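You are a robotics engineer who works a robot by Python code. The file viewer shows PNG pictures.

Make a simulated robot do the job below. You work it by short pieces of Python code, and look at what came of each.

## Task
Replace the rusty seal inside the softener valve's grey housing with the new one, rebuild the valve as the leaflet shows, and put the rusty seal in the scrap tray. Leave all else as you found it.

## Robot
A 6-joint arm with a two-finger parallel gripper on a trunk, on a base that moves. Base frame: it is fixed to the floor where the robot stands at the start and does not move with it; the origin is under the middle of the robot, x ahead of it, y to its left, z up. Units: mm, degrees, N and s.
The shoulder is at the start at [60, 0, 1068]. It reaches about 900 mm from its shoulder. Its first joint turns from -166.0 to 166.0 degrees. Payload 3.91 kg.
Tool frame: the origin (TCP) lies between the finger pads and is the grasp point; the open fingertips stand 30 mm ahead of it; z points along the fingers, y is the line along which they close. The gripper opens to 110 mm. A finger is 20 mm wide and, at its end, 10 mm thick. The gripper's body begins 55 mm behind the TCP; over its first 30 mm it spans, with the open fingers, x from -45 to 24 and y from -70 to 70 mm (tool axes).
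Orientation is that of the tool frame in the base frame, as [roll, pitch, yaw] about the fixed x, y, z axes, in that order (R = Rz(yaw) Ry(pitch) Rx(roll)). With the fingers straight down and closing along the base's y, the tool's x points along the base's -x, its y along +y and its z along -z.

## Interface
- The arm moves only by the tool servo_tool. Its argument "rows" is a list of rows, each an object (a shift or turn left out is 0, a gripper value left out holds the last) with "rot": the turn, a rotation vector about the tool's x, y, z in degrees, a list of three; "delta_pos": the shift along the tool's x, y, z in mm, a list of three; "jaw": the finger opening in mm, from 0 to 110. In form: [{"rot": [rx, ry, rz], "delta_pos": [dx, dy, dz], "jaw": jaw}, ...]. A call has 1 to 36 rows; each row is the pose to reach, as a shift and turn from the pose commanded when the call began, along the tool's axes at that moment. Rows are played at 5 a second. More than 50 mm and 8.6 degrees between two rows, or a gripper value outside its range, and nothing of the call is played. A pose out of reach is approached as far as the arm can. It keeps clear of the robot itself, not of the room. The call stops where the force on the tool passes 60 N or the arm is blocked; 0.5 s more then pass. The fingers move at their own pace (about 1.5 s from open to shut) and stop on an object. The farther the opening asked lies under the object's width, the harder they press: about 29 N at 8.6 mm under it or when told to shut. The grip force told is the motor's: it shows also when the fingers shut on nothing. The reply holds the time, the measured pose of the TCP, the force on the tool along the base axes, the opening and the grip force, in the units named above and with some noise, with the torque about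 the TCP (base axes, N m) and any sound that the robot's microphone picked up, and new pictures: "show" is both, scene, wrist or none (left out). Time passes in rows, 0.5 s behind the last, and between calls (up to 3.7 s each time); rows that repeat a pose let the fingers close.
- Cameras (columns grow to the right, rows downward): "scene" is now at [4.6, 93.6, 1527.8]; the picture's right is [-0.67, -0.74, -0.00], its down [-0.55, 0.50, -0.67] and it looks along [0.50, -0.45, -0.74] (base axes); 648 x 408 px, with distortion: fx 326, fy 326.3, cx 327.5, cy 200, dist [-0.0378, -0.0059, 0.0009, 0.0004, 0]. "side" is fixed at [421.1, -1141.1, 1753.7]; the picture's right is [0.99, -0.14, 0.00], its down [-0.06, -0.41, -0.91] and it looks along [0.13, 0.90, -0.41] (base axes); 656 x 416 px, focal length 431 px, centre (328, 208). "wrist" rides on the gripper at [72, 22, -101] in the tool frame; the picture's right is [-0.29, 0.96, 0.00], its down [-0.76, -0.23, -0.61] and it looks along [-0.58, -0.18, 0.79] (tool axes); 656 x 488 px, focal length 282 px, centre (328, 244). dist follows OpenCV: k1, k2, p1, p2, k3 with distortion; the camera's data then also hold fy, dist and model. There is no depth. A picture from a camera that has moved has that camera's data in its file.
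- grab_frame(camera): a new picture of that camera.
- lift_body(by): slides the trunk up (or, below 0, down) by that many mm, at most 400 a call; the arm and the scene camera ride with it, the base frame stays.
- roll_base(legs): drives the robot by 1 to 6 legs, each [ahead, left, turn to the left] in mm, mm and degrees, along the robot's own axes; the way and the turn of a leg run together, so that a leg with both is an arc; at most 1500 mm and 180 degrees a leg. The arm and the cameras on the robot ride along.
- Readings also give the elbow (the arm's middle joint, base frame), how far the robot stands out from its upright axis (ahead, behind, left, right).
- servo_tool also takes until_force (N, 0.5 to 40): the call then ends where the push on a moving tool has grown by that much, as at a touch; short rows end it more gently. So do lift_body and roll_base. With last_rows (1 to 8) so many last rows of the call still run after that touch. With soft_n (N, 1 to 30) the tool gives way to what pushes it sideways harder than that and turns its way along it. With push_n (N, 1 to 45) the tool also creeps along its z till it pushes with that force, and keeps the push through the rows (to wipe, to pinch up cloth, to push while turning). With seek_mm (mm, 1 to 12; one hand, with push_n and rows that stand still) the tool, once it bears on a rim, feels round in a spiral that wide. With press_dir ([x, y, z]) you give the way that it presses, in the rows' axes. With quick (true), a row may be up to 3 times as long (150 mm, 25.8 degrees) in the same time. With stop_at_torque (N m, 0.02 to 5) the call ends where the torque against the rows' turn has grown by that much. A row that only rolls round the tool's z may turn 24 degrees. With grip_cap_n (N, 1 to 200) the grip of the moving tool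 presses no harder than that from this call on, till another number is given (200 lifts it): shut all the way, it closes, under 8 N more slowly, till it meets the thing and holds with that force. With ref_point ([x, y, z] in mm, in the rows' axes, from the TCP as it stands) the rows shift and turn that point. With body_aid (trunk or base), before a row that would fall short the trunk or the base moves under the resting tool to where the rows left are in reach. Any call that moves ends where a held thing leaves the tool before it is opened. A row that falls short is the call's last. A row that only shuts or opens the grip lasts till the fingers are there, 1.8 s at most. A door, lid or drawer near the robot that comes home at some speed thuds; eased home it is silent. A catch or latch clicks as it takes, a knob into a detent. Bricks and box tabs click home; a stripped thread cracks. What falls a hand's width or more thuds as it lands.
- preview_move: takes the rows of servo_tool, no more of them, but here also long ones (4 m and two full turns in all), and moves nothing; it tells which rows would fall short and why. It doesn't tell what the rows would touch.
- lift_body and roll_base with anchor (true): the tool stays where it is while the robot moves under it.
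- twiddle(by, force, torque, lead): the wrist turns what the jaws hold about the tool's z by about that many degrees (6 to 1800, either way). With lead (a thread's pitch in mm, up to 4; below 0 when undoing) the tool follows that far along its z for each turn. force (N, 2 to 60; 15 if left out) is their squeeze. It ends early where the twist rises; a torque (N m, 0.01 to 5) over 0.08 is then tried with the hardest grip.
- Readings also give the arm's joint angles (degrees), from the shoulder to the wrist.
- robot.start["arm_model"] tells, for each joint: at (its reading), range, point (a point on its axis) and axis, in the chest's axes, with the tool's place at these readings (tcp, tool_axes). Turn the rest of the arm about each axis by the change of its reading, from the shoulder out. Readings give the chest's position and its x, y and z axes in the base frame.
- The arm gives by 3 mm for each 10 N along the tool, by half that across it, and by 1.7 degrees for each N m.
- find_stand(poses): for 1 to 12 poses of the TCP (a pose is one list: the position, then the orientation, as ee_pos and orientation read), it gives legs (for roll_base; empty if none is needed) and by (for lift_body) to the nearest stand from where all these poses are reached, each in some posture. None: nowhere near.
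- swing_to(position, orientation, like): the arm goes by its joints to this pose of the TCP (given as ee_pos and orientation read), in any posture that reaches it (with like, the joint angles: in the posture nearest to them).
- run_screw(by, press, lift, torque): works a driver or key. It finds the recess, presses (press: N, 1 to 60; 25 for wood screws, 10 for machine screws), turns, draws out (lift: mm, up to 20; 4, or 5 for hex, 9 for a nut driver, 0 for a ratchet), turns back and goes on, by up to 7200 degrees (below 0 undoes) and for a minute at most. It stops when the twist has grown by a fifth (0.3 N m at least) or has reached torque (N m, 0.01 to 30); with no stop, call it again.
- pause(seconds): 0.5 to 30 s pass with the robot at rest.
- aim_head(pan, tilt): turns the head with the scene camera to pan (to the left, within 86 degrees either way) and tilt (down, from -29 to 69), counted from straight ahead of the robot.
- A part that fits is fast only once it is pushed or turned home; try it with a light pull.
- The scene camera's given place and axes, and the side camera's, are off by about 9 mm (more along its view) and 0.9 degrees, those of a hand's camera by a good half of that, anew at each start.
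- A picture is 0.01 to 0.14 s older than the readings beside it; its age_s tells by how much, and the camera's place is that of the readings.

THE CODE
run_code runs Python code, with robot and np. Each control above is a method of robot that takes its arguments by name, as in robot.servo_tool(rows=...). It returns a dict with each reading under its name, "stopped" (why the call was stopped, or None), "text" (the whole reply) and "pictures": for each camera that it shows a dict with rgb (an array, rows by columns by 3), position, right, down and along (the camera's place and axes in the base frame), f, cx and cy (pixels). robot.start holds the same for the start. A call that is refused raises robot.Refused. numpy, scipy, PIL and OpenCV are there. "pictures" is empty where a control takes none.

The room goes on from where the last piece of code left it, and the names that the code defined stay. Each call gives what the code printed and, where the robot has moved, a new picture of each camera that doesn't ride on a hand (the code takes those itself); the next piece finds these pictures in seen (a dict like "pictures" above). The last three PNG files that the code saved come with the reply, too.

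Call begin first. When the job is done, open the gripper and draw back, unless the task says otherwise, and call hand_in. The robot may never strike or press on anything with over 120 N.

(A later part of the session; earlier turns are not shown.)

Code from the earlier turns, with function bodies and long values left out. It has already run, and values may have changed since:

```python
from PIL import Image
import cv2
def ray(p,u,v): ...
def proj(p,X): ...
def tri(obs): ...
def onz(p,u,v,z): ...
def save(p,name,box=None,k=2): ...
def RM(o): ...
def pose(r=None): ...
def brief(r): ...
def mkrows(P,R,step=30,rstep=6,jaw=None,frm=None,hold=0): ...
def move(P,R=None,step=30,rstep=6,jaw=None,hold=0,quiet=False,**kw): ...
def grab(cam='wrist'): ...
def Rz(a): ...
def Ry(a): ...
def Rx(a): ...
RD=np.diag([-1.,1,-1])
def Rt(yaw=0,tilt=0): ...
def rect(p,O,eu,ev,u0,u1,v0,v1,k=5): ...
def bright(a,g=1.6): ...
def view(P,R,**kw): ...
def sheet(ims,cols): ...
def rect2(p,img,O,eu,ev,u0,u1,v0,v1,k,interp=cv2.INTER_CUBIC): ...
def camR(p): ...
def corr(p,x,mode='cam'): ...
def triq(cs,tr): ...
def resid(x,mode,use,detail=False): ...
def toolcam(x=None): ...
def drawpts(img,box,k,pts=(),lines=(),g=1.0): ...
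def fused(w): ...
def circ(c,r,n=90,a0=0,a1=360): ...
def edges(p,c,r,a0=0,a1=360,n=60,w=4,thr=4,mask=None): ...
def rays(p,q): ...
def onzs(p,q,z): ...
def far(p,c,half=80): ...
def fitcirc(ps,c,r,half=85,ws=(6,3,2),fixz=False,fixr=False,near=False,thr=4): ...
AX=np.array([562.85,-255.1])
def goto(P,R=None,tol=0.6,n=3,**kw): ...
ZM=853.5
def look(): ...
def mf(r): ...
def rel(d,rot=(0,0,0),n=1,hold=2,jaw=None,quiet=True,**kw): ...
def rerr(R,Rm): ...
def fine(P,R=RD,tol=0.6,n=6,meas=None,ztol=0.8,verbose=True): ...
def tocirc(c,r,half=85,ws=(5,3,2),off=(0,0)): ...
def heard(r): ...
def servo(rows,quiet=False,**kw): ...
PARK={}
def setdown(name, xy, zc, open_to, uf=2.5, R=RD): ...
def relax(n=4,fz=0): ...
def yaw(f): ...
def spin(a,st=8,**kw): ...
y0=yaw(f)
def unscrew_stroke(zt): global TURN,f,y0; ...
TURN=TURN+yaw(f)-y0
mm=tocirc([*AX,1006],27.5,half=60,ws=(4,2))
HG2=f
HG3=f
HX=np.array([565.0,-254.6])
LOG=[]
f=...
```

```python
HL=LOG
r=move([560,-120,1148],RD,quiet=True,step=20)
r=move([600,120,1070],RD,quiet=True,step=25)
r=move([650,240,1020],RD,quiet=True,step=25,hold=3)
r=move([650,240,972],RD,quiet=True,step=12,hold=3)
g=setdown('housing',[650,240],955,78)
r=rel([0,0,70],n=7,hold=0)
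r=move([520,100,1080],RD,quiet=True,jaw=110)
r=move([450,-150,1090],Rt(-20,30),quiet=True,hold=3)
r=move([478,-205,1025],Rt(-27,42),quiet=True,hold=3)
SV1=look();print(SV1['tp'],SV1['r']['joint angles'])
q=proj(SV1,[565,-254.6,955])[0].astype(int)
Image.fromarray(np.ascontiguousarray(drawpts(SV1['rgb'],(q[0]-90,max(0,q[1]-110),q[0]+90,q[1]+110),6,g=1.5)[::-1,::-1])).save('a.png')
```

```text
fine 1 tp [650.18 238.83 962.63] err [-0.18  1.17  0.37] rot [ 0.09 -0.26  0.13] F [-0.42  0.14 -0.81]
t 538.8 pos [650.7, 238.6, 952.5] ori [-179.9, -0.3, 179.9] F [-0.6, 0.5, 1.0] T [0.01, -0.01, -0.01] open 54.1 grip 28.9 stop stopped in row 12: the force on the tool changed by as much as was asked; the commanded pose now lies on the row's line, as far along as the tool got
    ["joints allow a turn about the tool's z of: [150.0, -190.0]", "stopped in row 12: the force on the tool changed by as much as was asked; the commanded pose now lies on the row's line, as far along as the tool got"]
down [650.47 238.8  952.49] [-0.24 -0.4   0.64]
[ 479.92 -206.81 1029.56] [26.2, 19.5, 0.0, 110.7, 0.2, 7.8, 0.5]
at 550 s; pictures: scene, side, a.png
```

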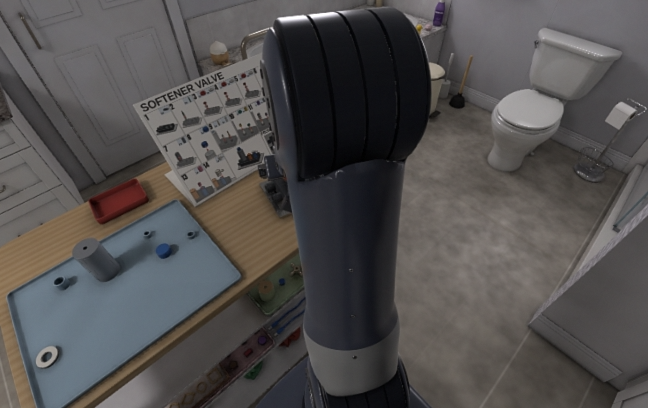

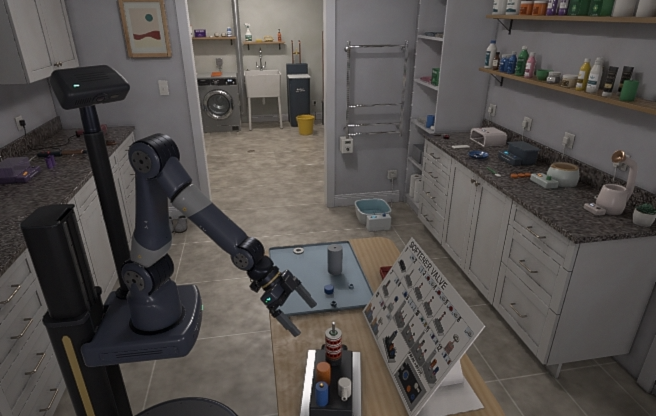

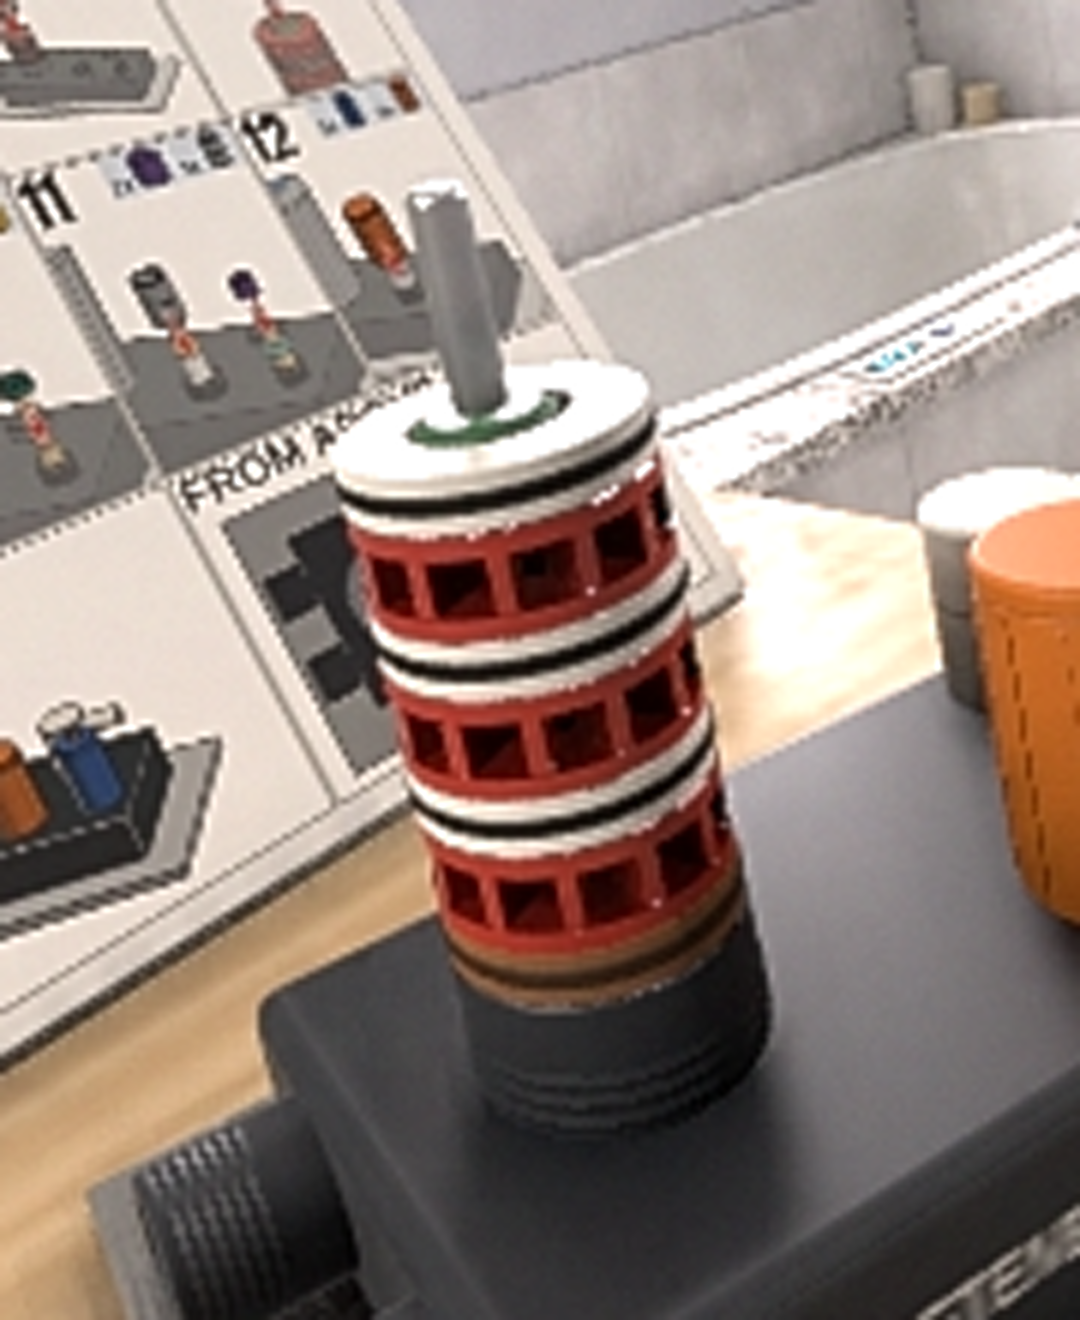

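```python
r=move([500,-230,1085],Rt(-10,10),quiet=True,hold=1)
TV=[]
for P,R in [([565,-254.6,1065],Rt(75)),([565,-254.6,1065],Rt(-75)),([565,-254.6,1065],RD)]:
    move(P,R,quiet=True,hold=3);TV.append(look())
tx,e,n=fitcirc(TV,[564.5,-254.6,988],21.5,half=100,ws=(5,3,2));print(tx,e,n)
def unwrap(p,c,r,z0,z1,k=8,half=75):
    a=np.arctan2(p['position'][1]-c[1],p['position'][0]-c[0])
    A,Z=np.meshgrid(a+np.radians(np.linspace(-half,half,360)),np.arange(z1,z0,-1/k))
    X=np.stack([c[0]+r*np.cos(A),c[1]+r*np.sin(A),Z],-1).reshape(-1,3)
    q=proj(p,X).astype(np.float32).reshape(A.shape+(2,))
    im=bright(cv2.remap(p['rgb'],q[...,0],q[...,1],cv2.INTER_CUBIC),1.4).copy()
    for z in range(int(np.ceil(z0/5)*5),int(z1),5):
        y=int((z1-z)*k);cv2.line(im,(0,y),(25 if z%10==0 else 12,y),(0,255,0),1)
        if z%10==0: cv2.putText(im,str(z),(28,y+4),0,0.45,(0,255,255),1)
    return im
Image.fromarray(sheet([unwrap(p,tx[:2],21.8,885,1000) for p in (SV1,TV[2],TV[0])],3)).save('a.png')
Image.fromarray(sheet([drawpts(q['rgb'],(260,90,400,260),4,lines=[proj(q,circ(tx[:3],tx[3]))],g=1.3) for q in TV],3)).save('b.png')
```

```text
[ 563.73 -254.7   989.27   21.14] 0.44756711974087793 175
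at 566 s; pictures: scene, side, a.png, b.png
```

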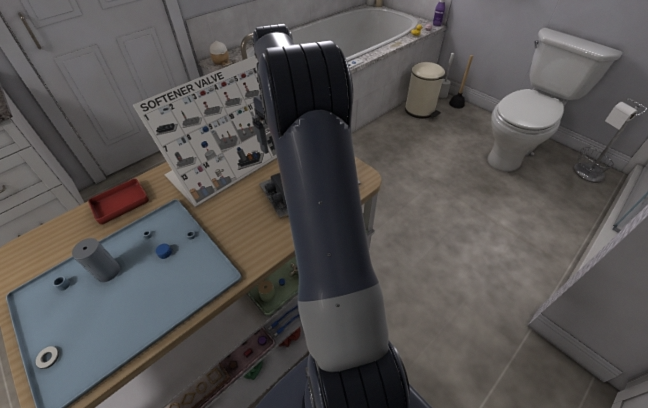

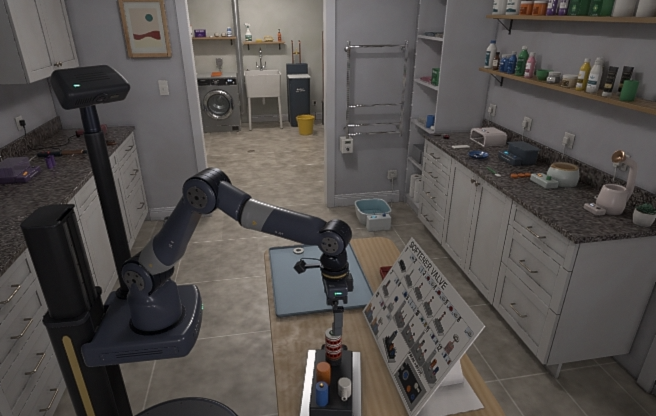

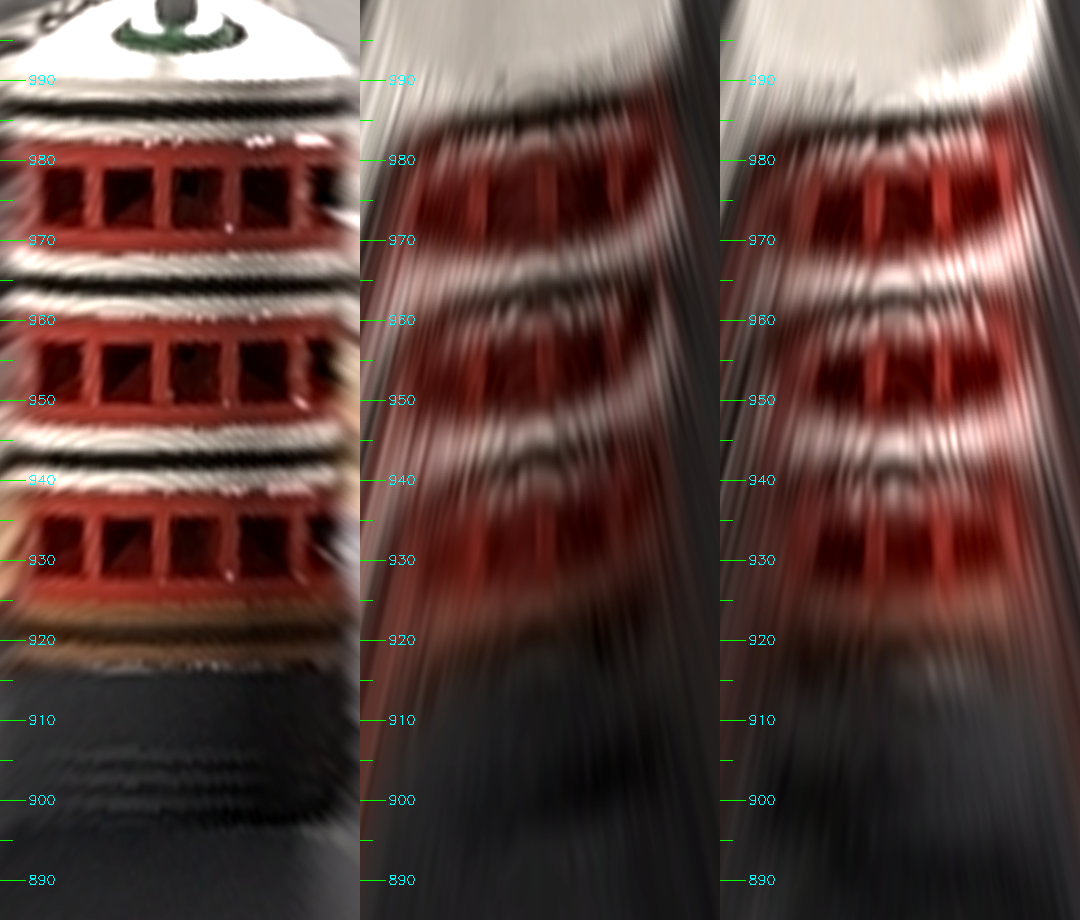

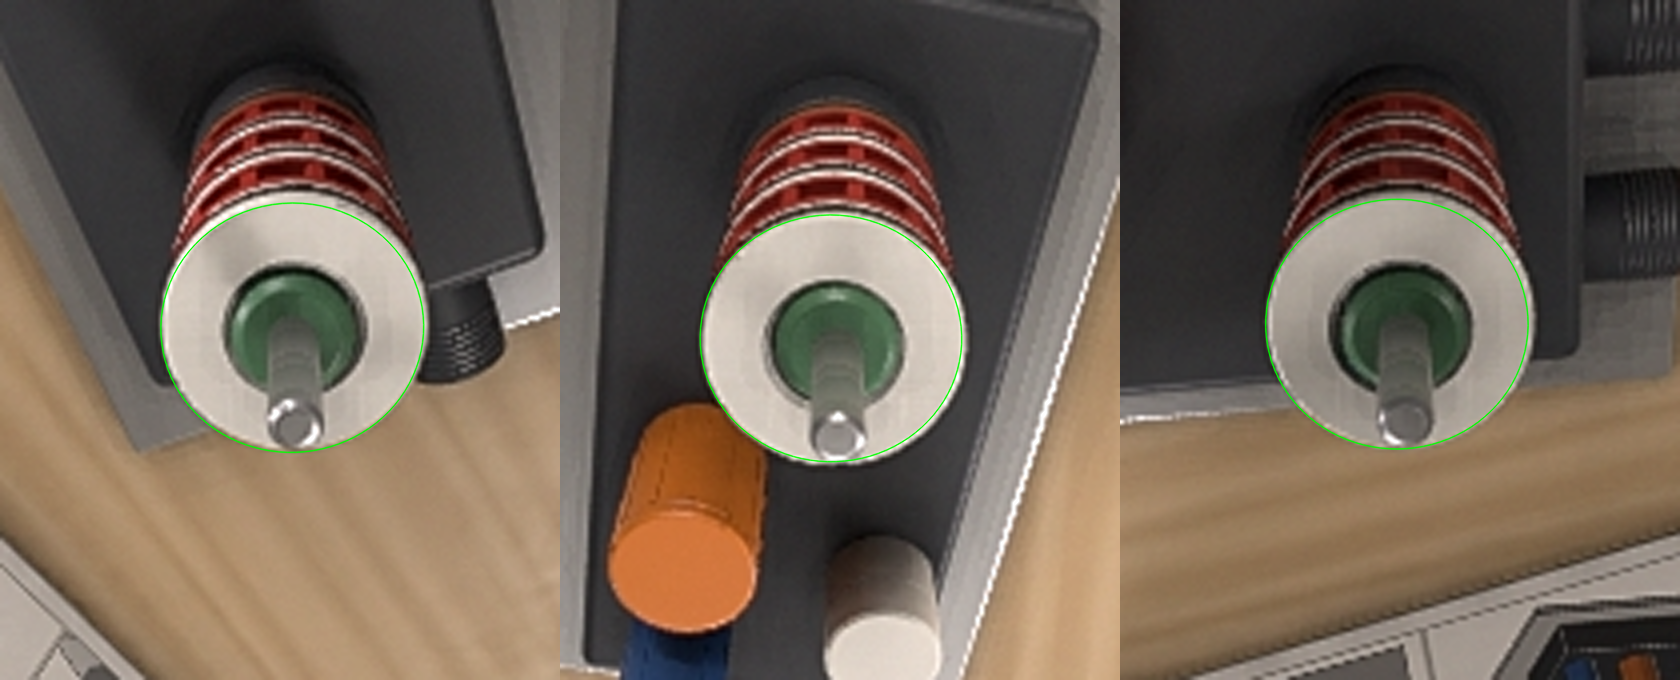

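```python
AX=np.array([564.2,-254.6])
servo([{'jaw':27}]*2,quiet=True)
r=rel([0,0,-35],n=7,hold=2,until_force=3)
f=fine([*AX,1026],tol=1.0,ztol=1.5,n=3)
r=servo([{'delta_pos':[0,0,0.6*i]} for i in range(1,20)],until_force=2.5,quiet=True)
f=look();print('touch',f['tp'],f['F']);TT=f
r=rel([0,0,6],n=3,hold=1)
servo([{'jaw':60}]*2,quiet=True)
f=look()
Image.fromarray(sheet([drawpts(q['rgb'],(240,110,440,310),4,g=1.3) for q in (TT,f)],2)).save('a.png')
```

```text
fine 2 tp [ 563.9  -254.42 1025.66] err [ 0.3  -0.18  0.34] rot [-0.15  0.24  0.23] F [ 0.06 -0.22  0.1 ]
t 576.2 pos [563.8, -255.0, 1020.0] ori [179.8, 0.2, 179.8] F [0.2, -0.2, 2.5] T [-0.02, 0.03, 0.01] open 26.6 grip 0.3 stop stopped in row 13: the force on the tool changed by as much as was asked; the commanded pose now lies on the row's line, as far along as the tool got
    ["joints allow a turn about the tool's z of: [190.0, -140.0]", "stopped in row 13: the force on the tool changed by as much as was asked; the commanded pose now lies on the row's line, as far along as the tool got"]
touch [ 564.77 -255.05 1018.93] [ 0.4  -0.33  1.2 ]
at 579 s; pictures: scene, side, a.png
```

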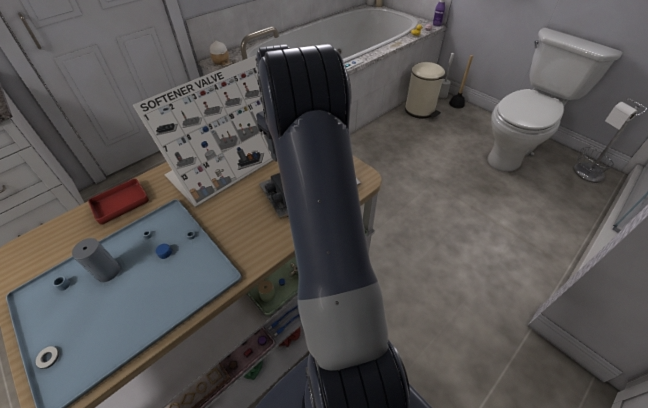

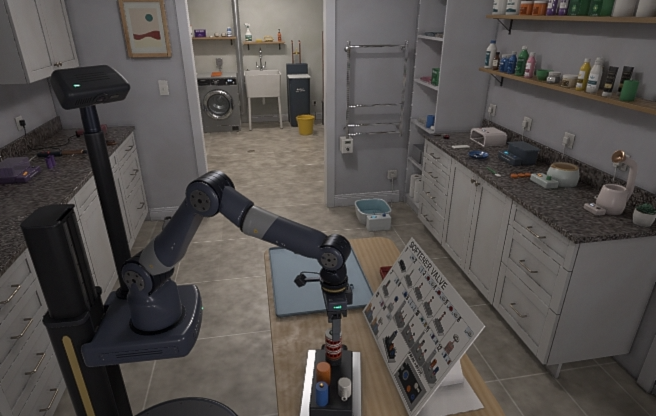

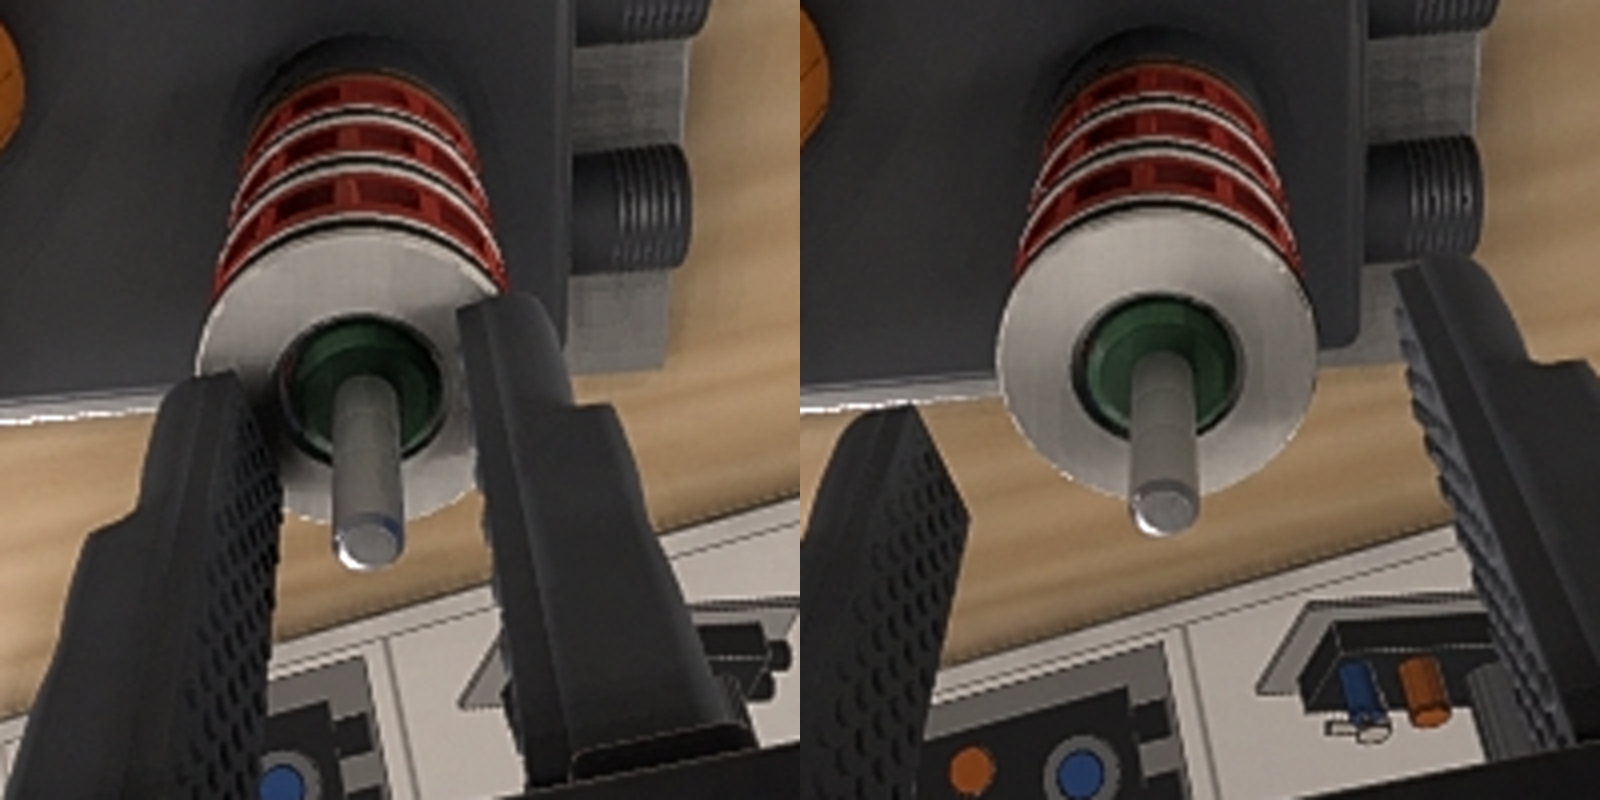

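```python
ZT={'s4':989.5,'p3':981.5,'s3':967.5,'p2':959.5,'s2':945.5,'p1':937.5,'s1':923.5}
TAKE={}
def take(name,overlap,lift_to=1068):
    zt=ZT[name];z=zt-overlap+30
    mm=tocirc([*AX,zt],21.6,half=100,ws=(4,2))
    f=look()
    d=np.array([*AX,z+3])-f['tp']
    r=rel(d,rerr(RD,f['tR']),n=max(1,int(np.linalg.norm(d)/5)),hold=2,until_force=4,jaw=60)
    if r['stopped']: return
    f0=fine([*AX,z],meas=mm,tol=0.8,ztol=0.6,n=8);print('ring',mm.x)
    servo([{'jaw':0}]*3,quiet=True)
    f1=look();print('grip',f1['tp'],f1['F'],f1['r']['opening'],f1['r']['grip_force'])
    TAKE[name]=dict(open=f0,held=f1,x=mm.x.copy());ims=[f0,f1];f=f1
    c=f1['tp'][:2]*0.5+AX*0.5
    k_=0
    while f['tp'][2]<lift_to:
        e=np.clip((c-f['tp'][:2])*0.3,-0.5,0.5)+np.clip(f['F'][:2]*0.1,-0.5,0.5)
        d=4 if k_==0 else (8 if f['tp'][2]<1022 else 20)
        r=rel([*e,d],n=4,hold=0,until_force=8)
        f=look();print('  ',f['tp'],f['F'],f['r']['opening']);k_+=1
        if k_==2: ims.append(f)
        if r['stopped'] or np.abs(f['F']).max()>8: break
    ims.append(f);TAKE[name]['up']=f
    Image.fromarray(sheet([drawpts(q['rgb'],(240,90,440,310),3,lines=[proj(q,circ(mm.x[:3],mm.x[3]))] if i==0 else [],g=1.3) for i,q in enumerate(ims)],2)).save('a.png')
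    return f
f=take('s4',6)
```

```text
fine 4 tp [ 563.73 -253.94 1014.08] err [-0.42  0.23 -0.58] rot [-0.09  0.02  0.22] F [ 0.06  0.   -0.07]
ring [ 563.31 -253.71  989.5    21.31]
grip [ 563.38 -253.77 1014.26] [-0.14 -0.06 -0.12] 41.0 28.7
   [ 564.29 -256.16 1018.62] [ 0.43 -0.28 -0.13] 41.0
   [ 563.59 -254.67 1025.79] [ 0.02 -0.17 -0.03] 41.0
   [ 563.87 -254.26 1045.81] [ 0.09 -0.42  0.33] 41.0
   [ 563.74 -254.8  1065.89] [ 0.04 -0.36 -0.27] 41.0
   [ 564.32 -254.15 1085.43] [-0.13  0.07 -0.66] 41.0
at 596 s; pictures: scene, side, a.png
```

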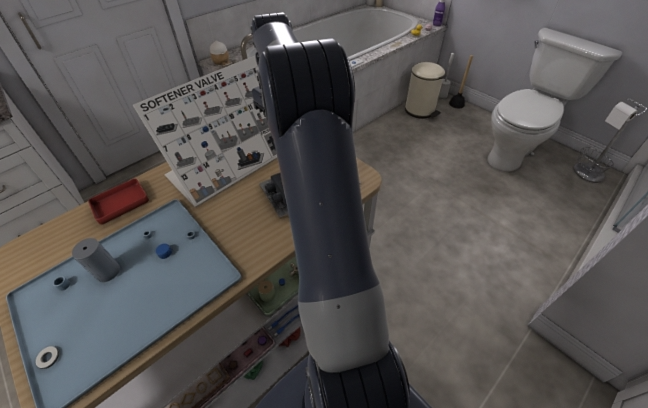

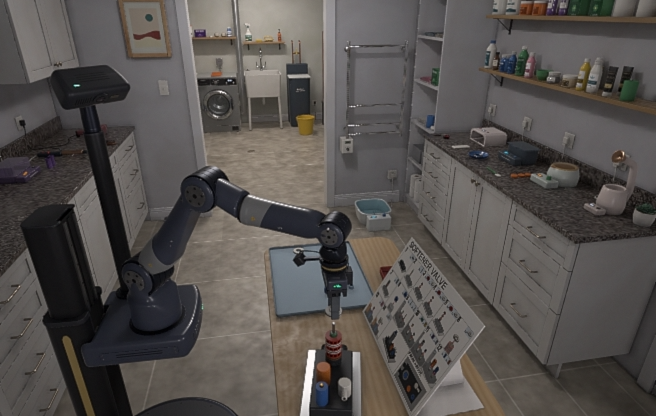

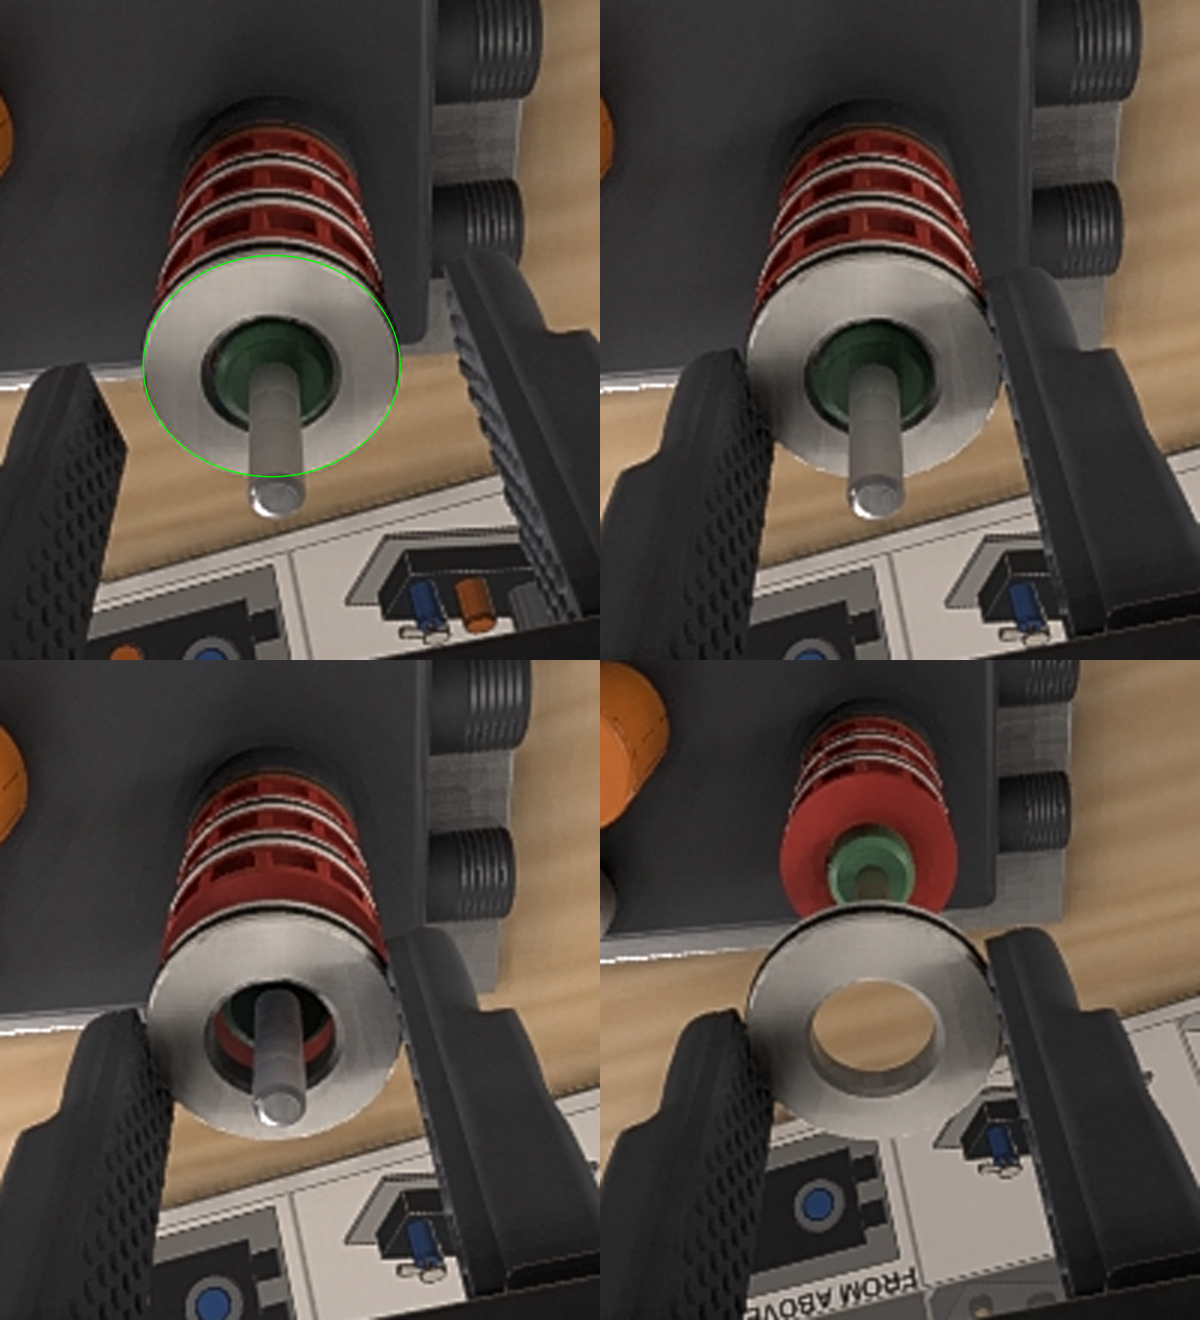

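```python
SPOT={'s4':(470,70),'p3':(470,150),'s3':(470,230),'p2':(535,70),'s2':(535,150),'p1':(535,230),'s1':(480,315)}
TH={'s':8,'p':14}
def park(name):
    xy=SPOT[name];t=TAKE[name]
    below=t['held']['tp'][2]-(ZT[name]-TH[name[0]])
    move([545,-130,1080],RD,quiet=True)
    move([*xy,960],RD,quiet=True,hold=2)
    move([*xy,ZM+below+16],RD,quiet=True,hold=3,step=15)
    g=setdown(name,xy,ZM+below,60)
    print(name,'expected',ZM+below)
    rel([0,0,30],n=3,hold=1)
    h=look();PARK[name]['after']=h
    return h
def back():
    move([530,60,1010],RD,quiet=True)
    move([555,-130,1075],RD,quiet=True)
    move([*AX,1070],RD,quiet=True,hold=3)
h=park('s4');save(h,'b.png',k=1.5)
back()
f=take('p3',10)
```

```text
fine 2 tp [470.31  69.91 893.61] err [-0.31  0.09  0.65] rot [-0.21 -0.18 -0.28] F [ 0.3   0.04 -0.37]
t 607.8 pos [470.4, 69.3, 886.9] ori [179.8, -0.2, -179.7] F [0.9, -0.2, 0.3] T [-0.01, 0.02, -0.02] open 41.0 grip 29.4 stop stopped in row 9: the force on the tool changed by as much as was asked; the commanded pose now lies on the row's line, as far along as the tool got
    ["joints allow a turn about the tool's z of: [160.0, -180.0]", "stopped in row 9: the force on the tool changed by as much as was asked; the commanded pose now lies on the row's line, as far along as the tool got"]
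down [470.76  69.53 886.62] [-0.01 -0.18  0.41]
s4 expected 886.2595532018898
fine 4 tp [ 564.12 -254.05 1001.34] err [-0.05 -0.07  0.16] rot [-0.14  0.15  0.07] F [-0.14  0.09 -0.08]
ring [ 564.07 -254.12  981.5    21.36]
grip [ 563.68 -255.8  1001.28] [0.18 0.02 0.26] 40.7 29.0
   [ 563.72 -253.63 1004.23] [ 0.34  0.   -0.45] 40.7
   [ 562.66 -255.1  1012.85] [ 0.17 -0.14 -0.25] 40.7
   [ 563.71 -254.33 1021.38] [-0.16  0.01 -0.18] 40.7
   [ 564.9  -255.74 1028.3 ] [ 0.12 -0.36  0.27] 40.7
   [ 564.97 -256.01 1048.93] [-0.3  -0.34 -0.49] 40.7
   [ 563.78 -255.56 1068.97] [ 0.05 -0.11  0.03] 40.7
at 638 s; pictures: scene, side, b.png, a.png
```

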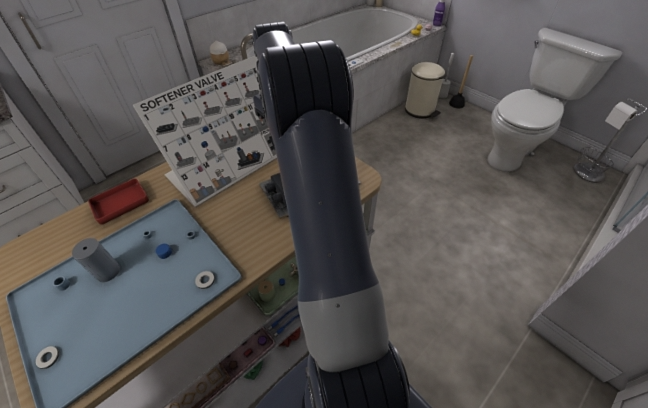

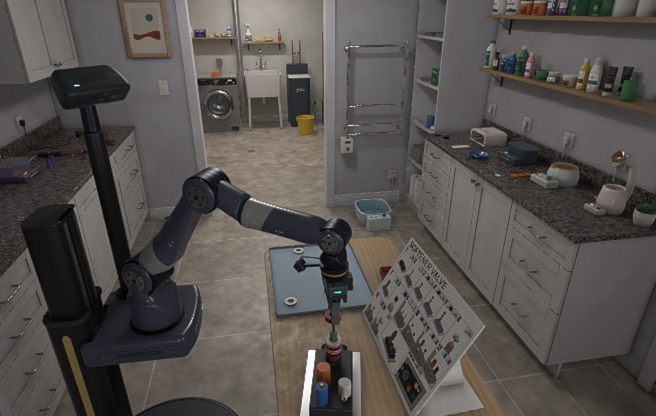

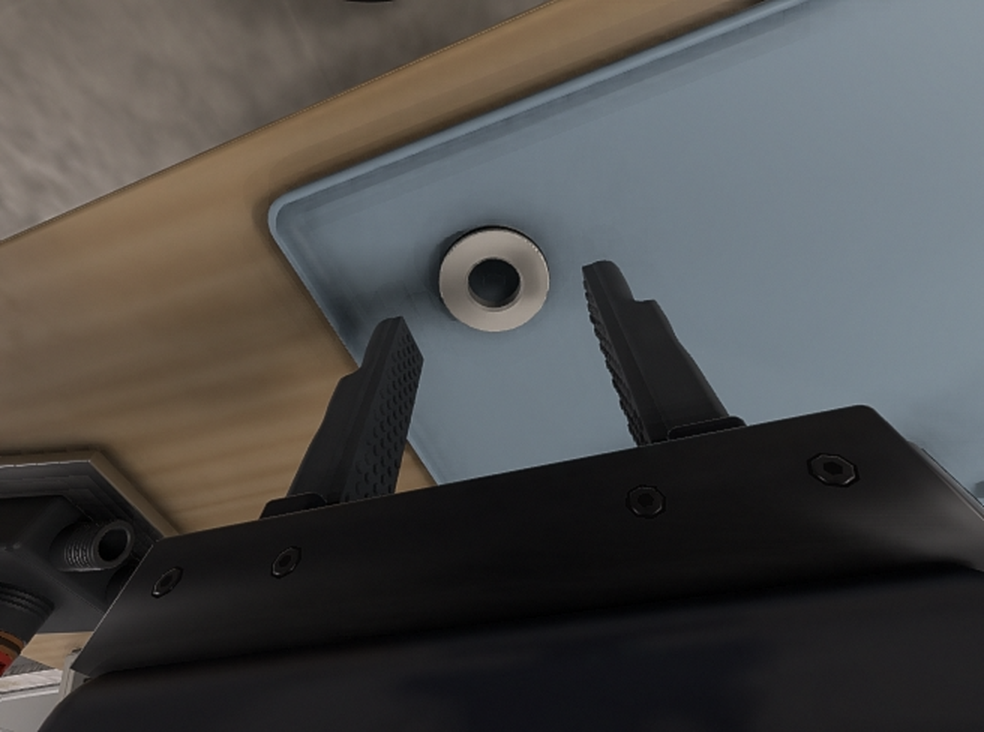

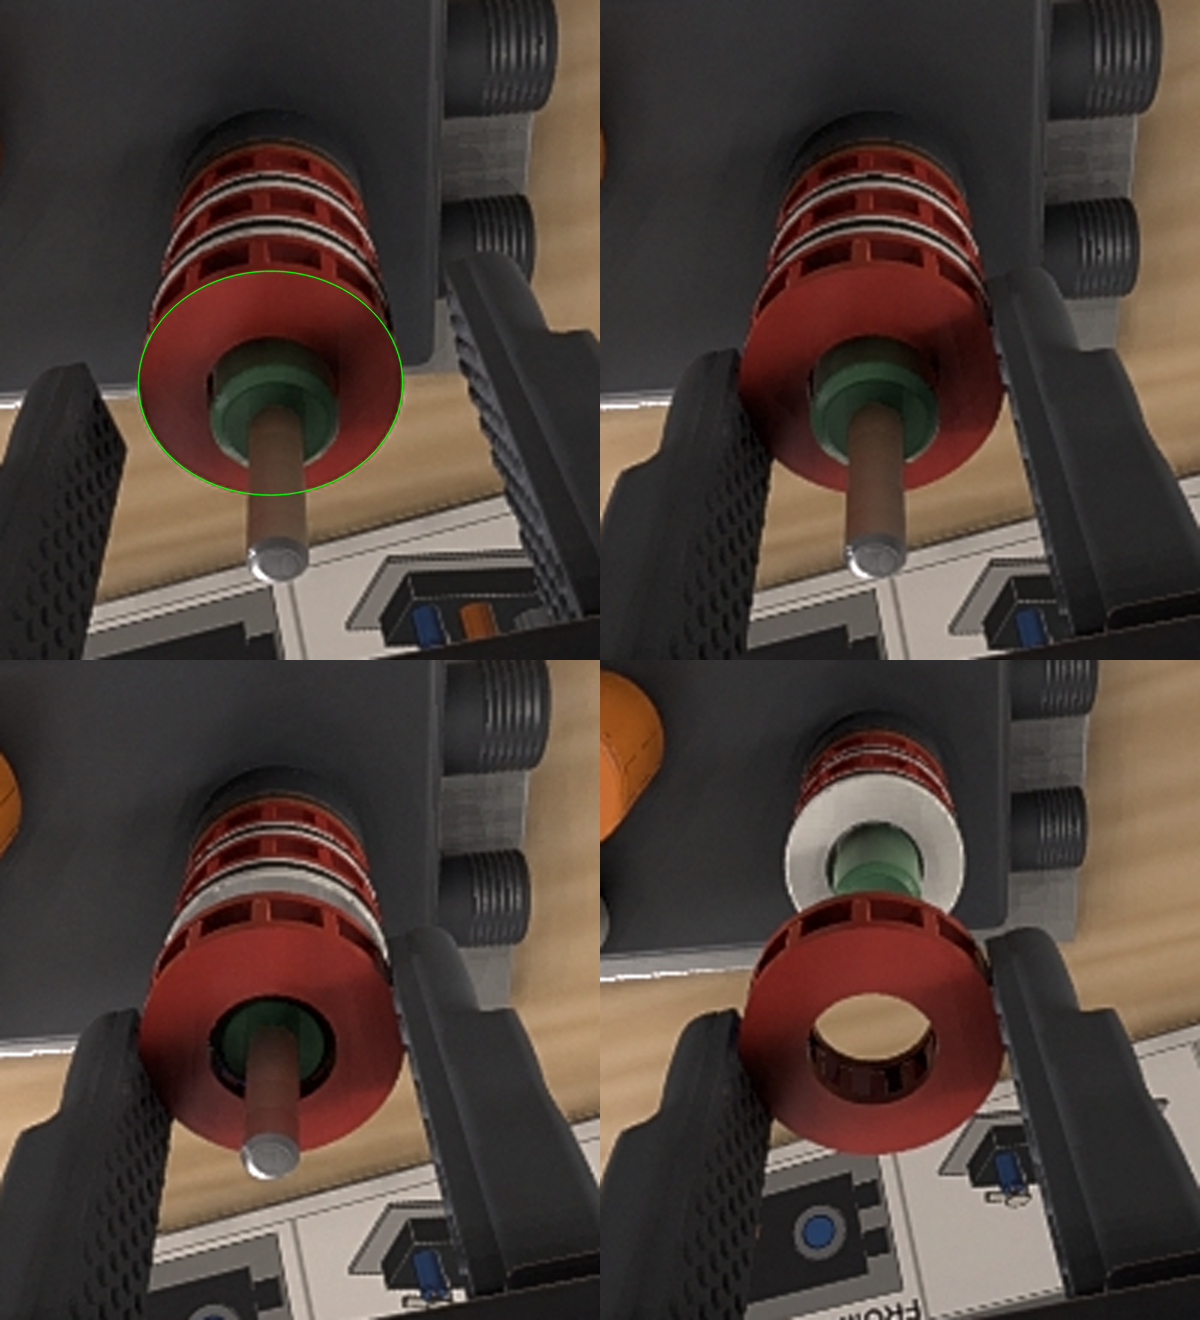

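```python
h=park('p3');save(h,'b.png',k=1.2)
back()
f=take('s3',6)
```

```text
fine 1 tp [469.17 149.07 894.97] err [0.83 0.93 0.31] rot [-0.02  0.2   0.02] F [-0.49 -0.13 -0.05]
t 649.4 pos [468.6, 148.2, 887.2] ori [-180.0, 0.2, -180.0] F [-0.6, -0.4, 1.0] T [0.02, 0.03, 0.03] open 40.7 grip 29.5 stop stopped in row 12: the force on the tool changed by as much as was asked; the commanded pose now lies on the row's line, as far along as the tool got
    ["joints allow a turn about the tool's z of: [150.0, -190.0]", "stopped in row 12: the force on the tool changed by as much as was asked; the commanded pose now lies on the row's line, as far along as the tool got"]
down [468.73 148.65 887.41] [-0.18  0.15 -0.3 ]
p3 expected 887.2782483564424
fine 3 tp [ 563.73 -254.79  991.86] err [ 0.18  0.64 -0.36] rot [-0.09 -0.1   0.07] F [-0.06  0.06 -0.14]
ring [ 563.91 -254.16  967.5    21.17]
grip [ 563.96 -255.04  991.59] [-0.06 -0.04  0.18] 41.2 28.7
   [ 563.91 -254.34  995.52] [-0.16  0.12 -0.5 ] 41.2
   [ 562.81 -254.77 1004.08] [0.   0.19 0.1 ] 41.2
   [ 563.66 -254.41 1011.55] [-0.24  0.1  -0.53] 41.2
   [ 563.7  -253.8  1019.59] [ 0.   -0.25  0.02] 41.2
   [ 563.69 -254.5  1028.15] [0.36 0.05 0.16] 41.2
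   [ 563.03 -256.37 1046.75] [ 0.16  0.14 -0.07] 41.2
   [ 563.2  -253.41 1067.39] [ 0.02 -0.14 -0.14] 41.2
   [ 564.36 -254.33 1087.06] [-0.33  0.07 -0.01] 41.2
at 682 s; pictures: scene, side, b.png, a.png
```

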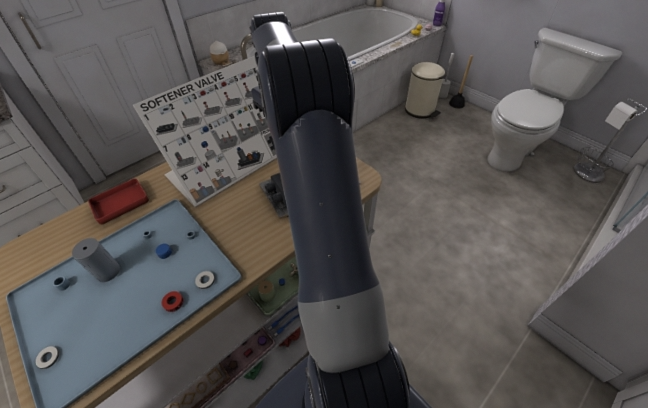

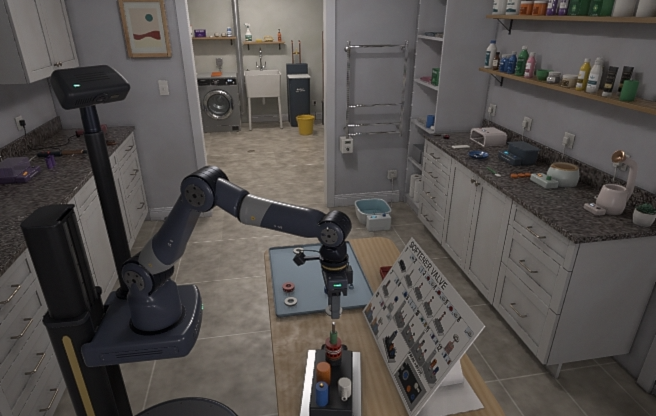

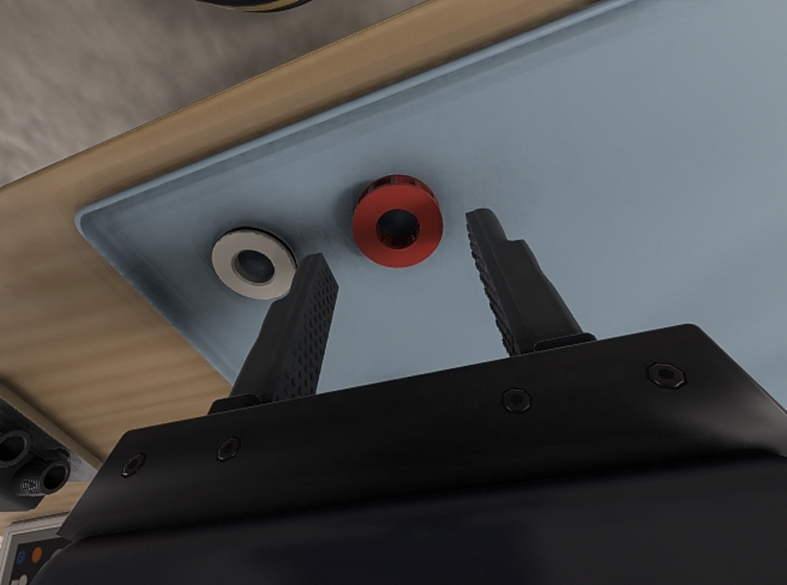

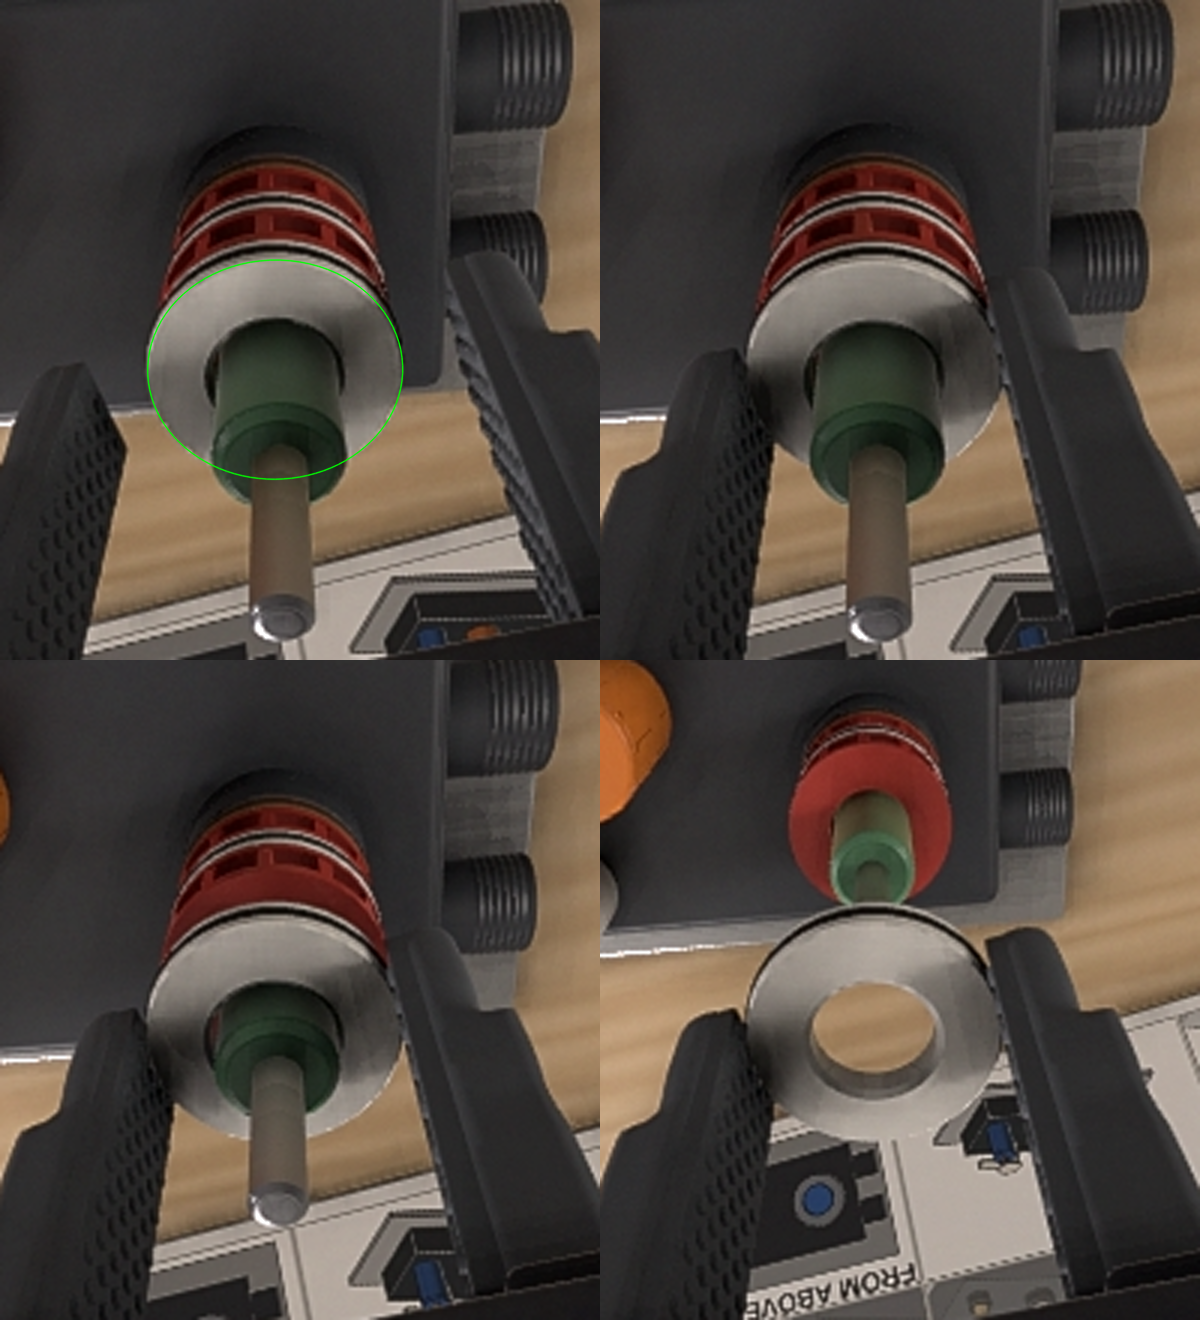

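```python
h=park('s3');save(h,'b.png',k=1.2)
back()
f=take('p2',10)
```

```text
fine 2 tp [470.04 230.71 892.43] err [-0.04 -0.71  1.16] rot [ 0.19 -0.05  0.03] F [-0.02 -0.2   0.06]
t 695.0 pos [470.5, 232.5, 885.1] ori [-179.8, -0.1, -179.9] F [-0.6, -0.3, -0.2] T [-0.02, 0.02, 0.01] open 41.2 grip 28.8 stop stopped in row 9: the force on the tool changed by as much as was asked; the commanded pose now lies on the row's line, as far along as the tool got
    ["joints allow a turn about the tool's z of: [140.0, -200.0]", "stopped in row 9: the force on the tool changed by as much as was asked; the commanded pose now lies on the row's line, as far along as the tool got"]
down [469.43 232.01 885.49] [-0.03  0.22 -0.3 ]
s3 expected 885.5935242628702
fine 3 tp [ 563.1  -254.03  979.17] err [0.25 0.3  0.33] rot [-0.08 -0.21 -0.17] F [-0.16  0.17 -0.12]
ring [ 563.35 -253.73  959.5    21.37]
grip [ 564.81 -253.94  979.05] [ 0.16 -0.02 -0.41] 40.9 28.6
   [ 564.63 -255.01  982.28] [-0.11 -0.17 -0.02] 40.9
   [ 563.94 -254.49  990.91] [-0.13  0.13  0.07] 40.9
   [ 564.27 -255.33  999.69] [-0.3   0.06 -0.11] 40.9
   [ 563.58 -253.69 1007.71] [-0.15  0.11  0.15] 40.9
   [ 565.63 -254.25 1015.78] [ 0.17  0.02 -0.22] 40.9
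   [ 563.71 -254.62 1021.84] [-0.34  0.1  -0.13] 40.9
   [ 564.26 -254.28 1030.88] [-0.03 -0.11 -0.2 ] 40.9
   [ 564.52 -254.32 1050.02] [ 0.15 -0.13  0.05] 40.9
   [ 564.84 -254.43 1071.43] [ 0.29 -0.04 -0.12] 40.9
at 730 s; pictures: scene, side, b.png, a.png
```

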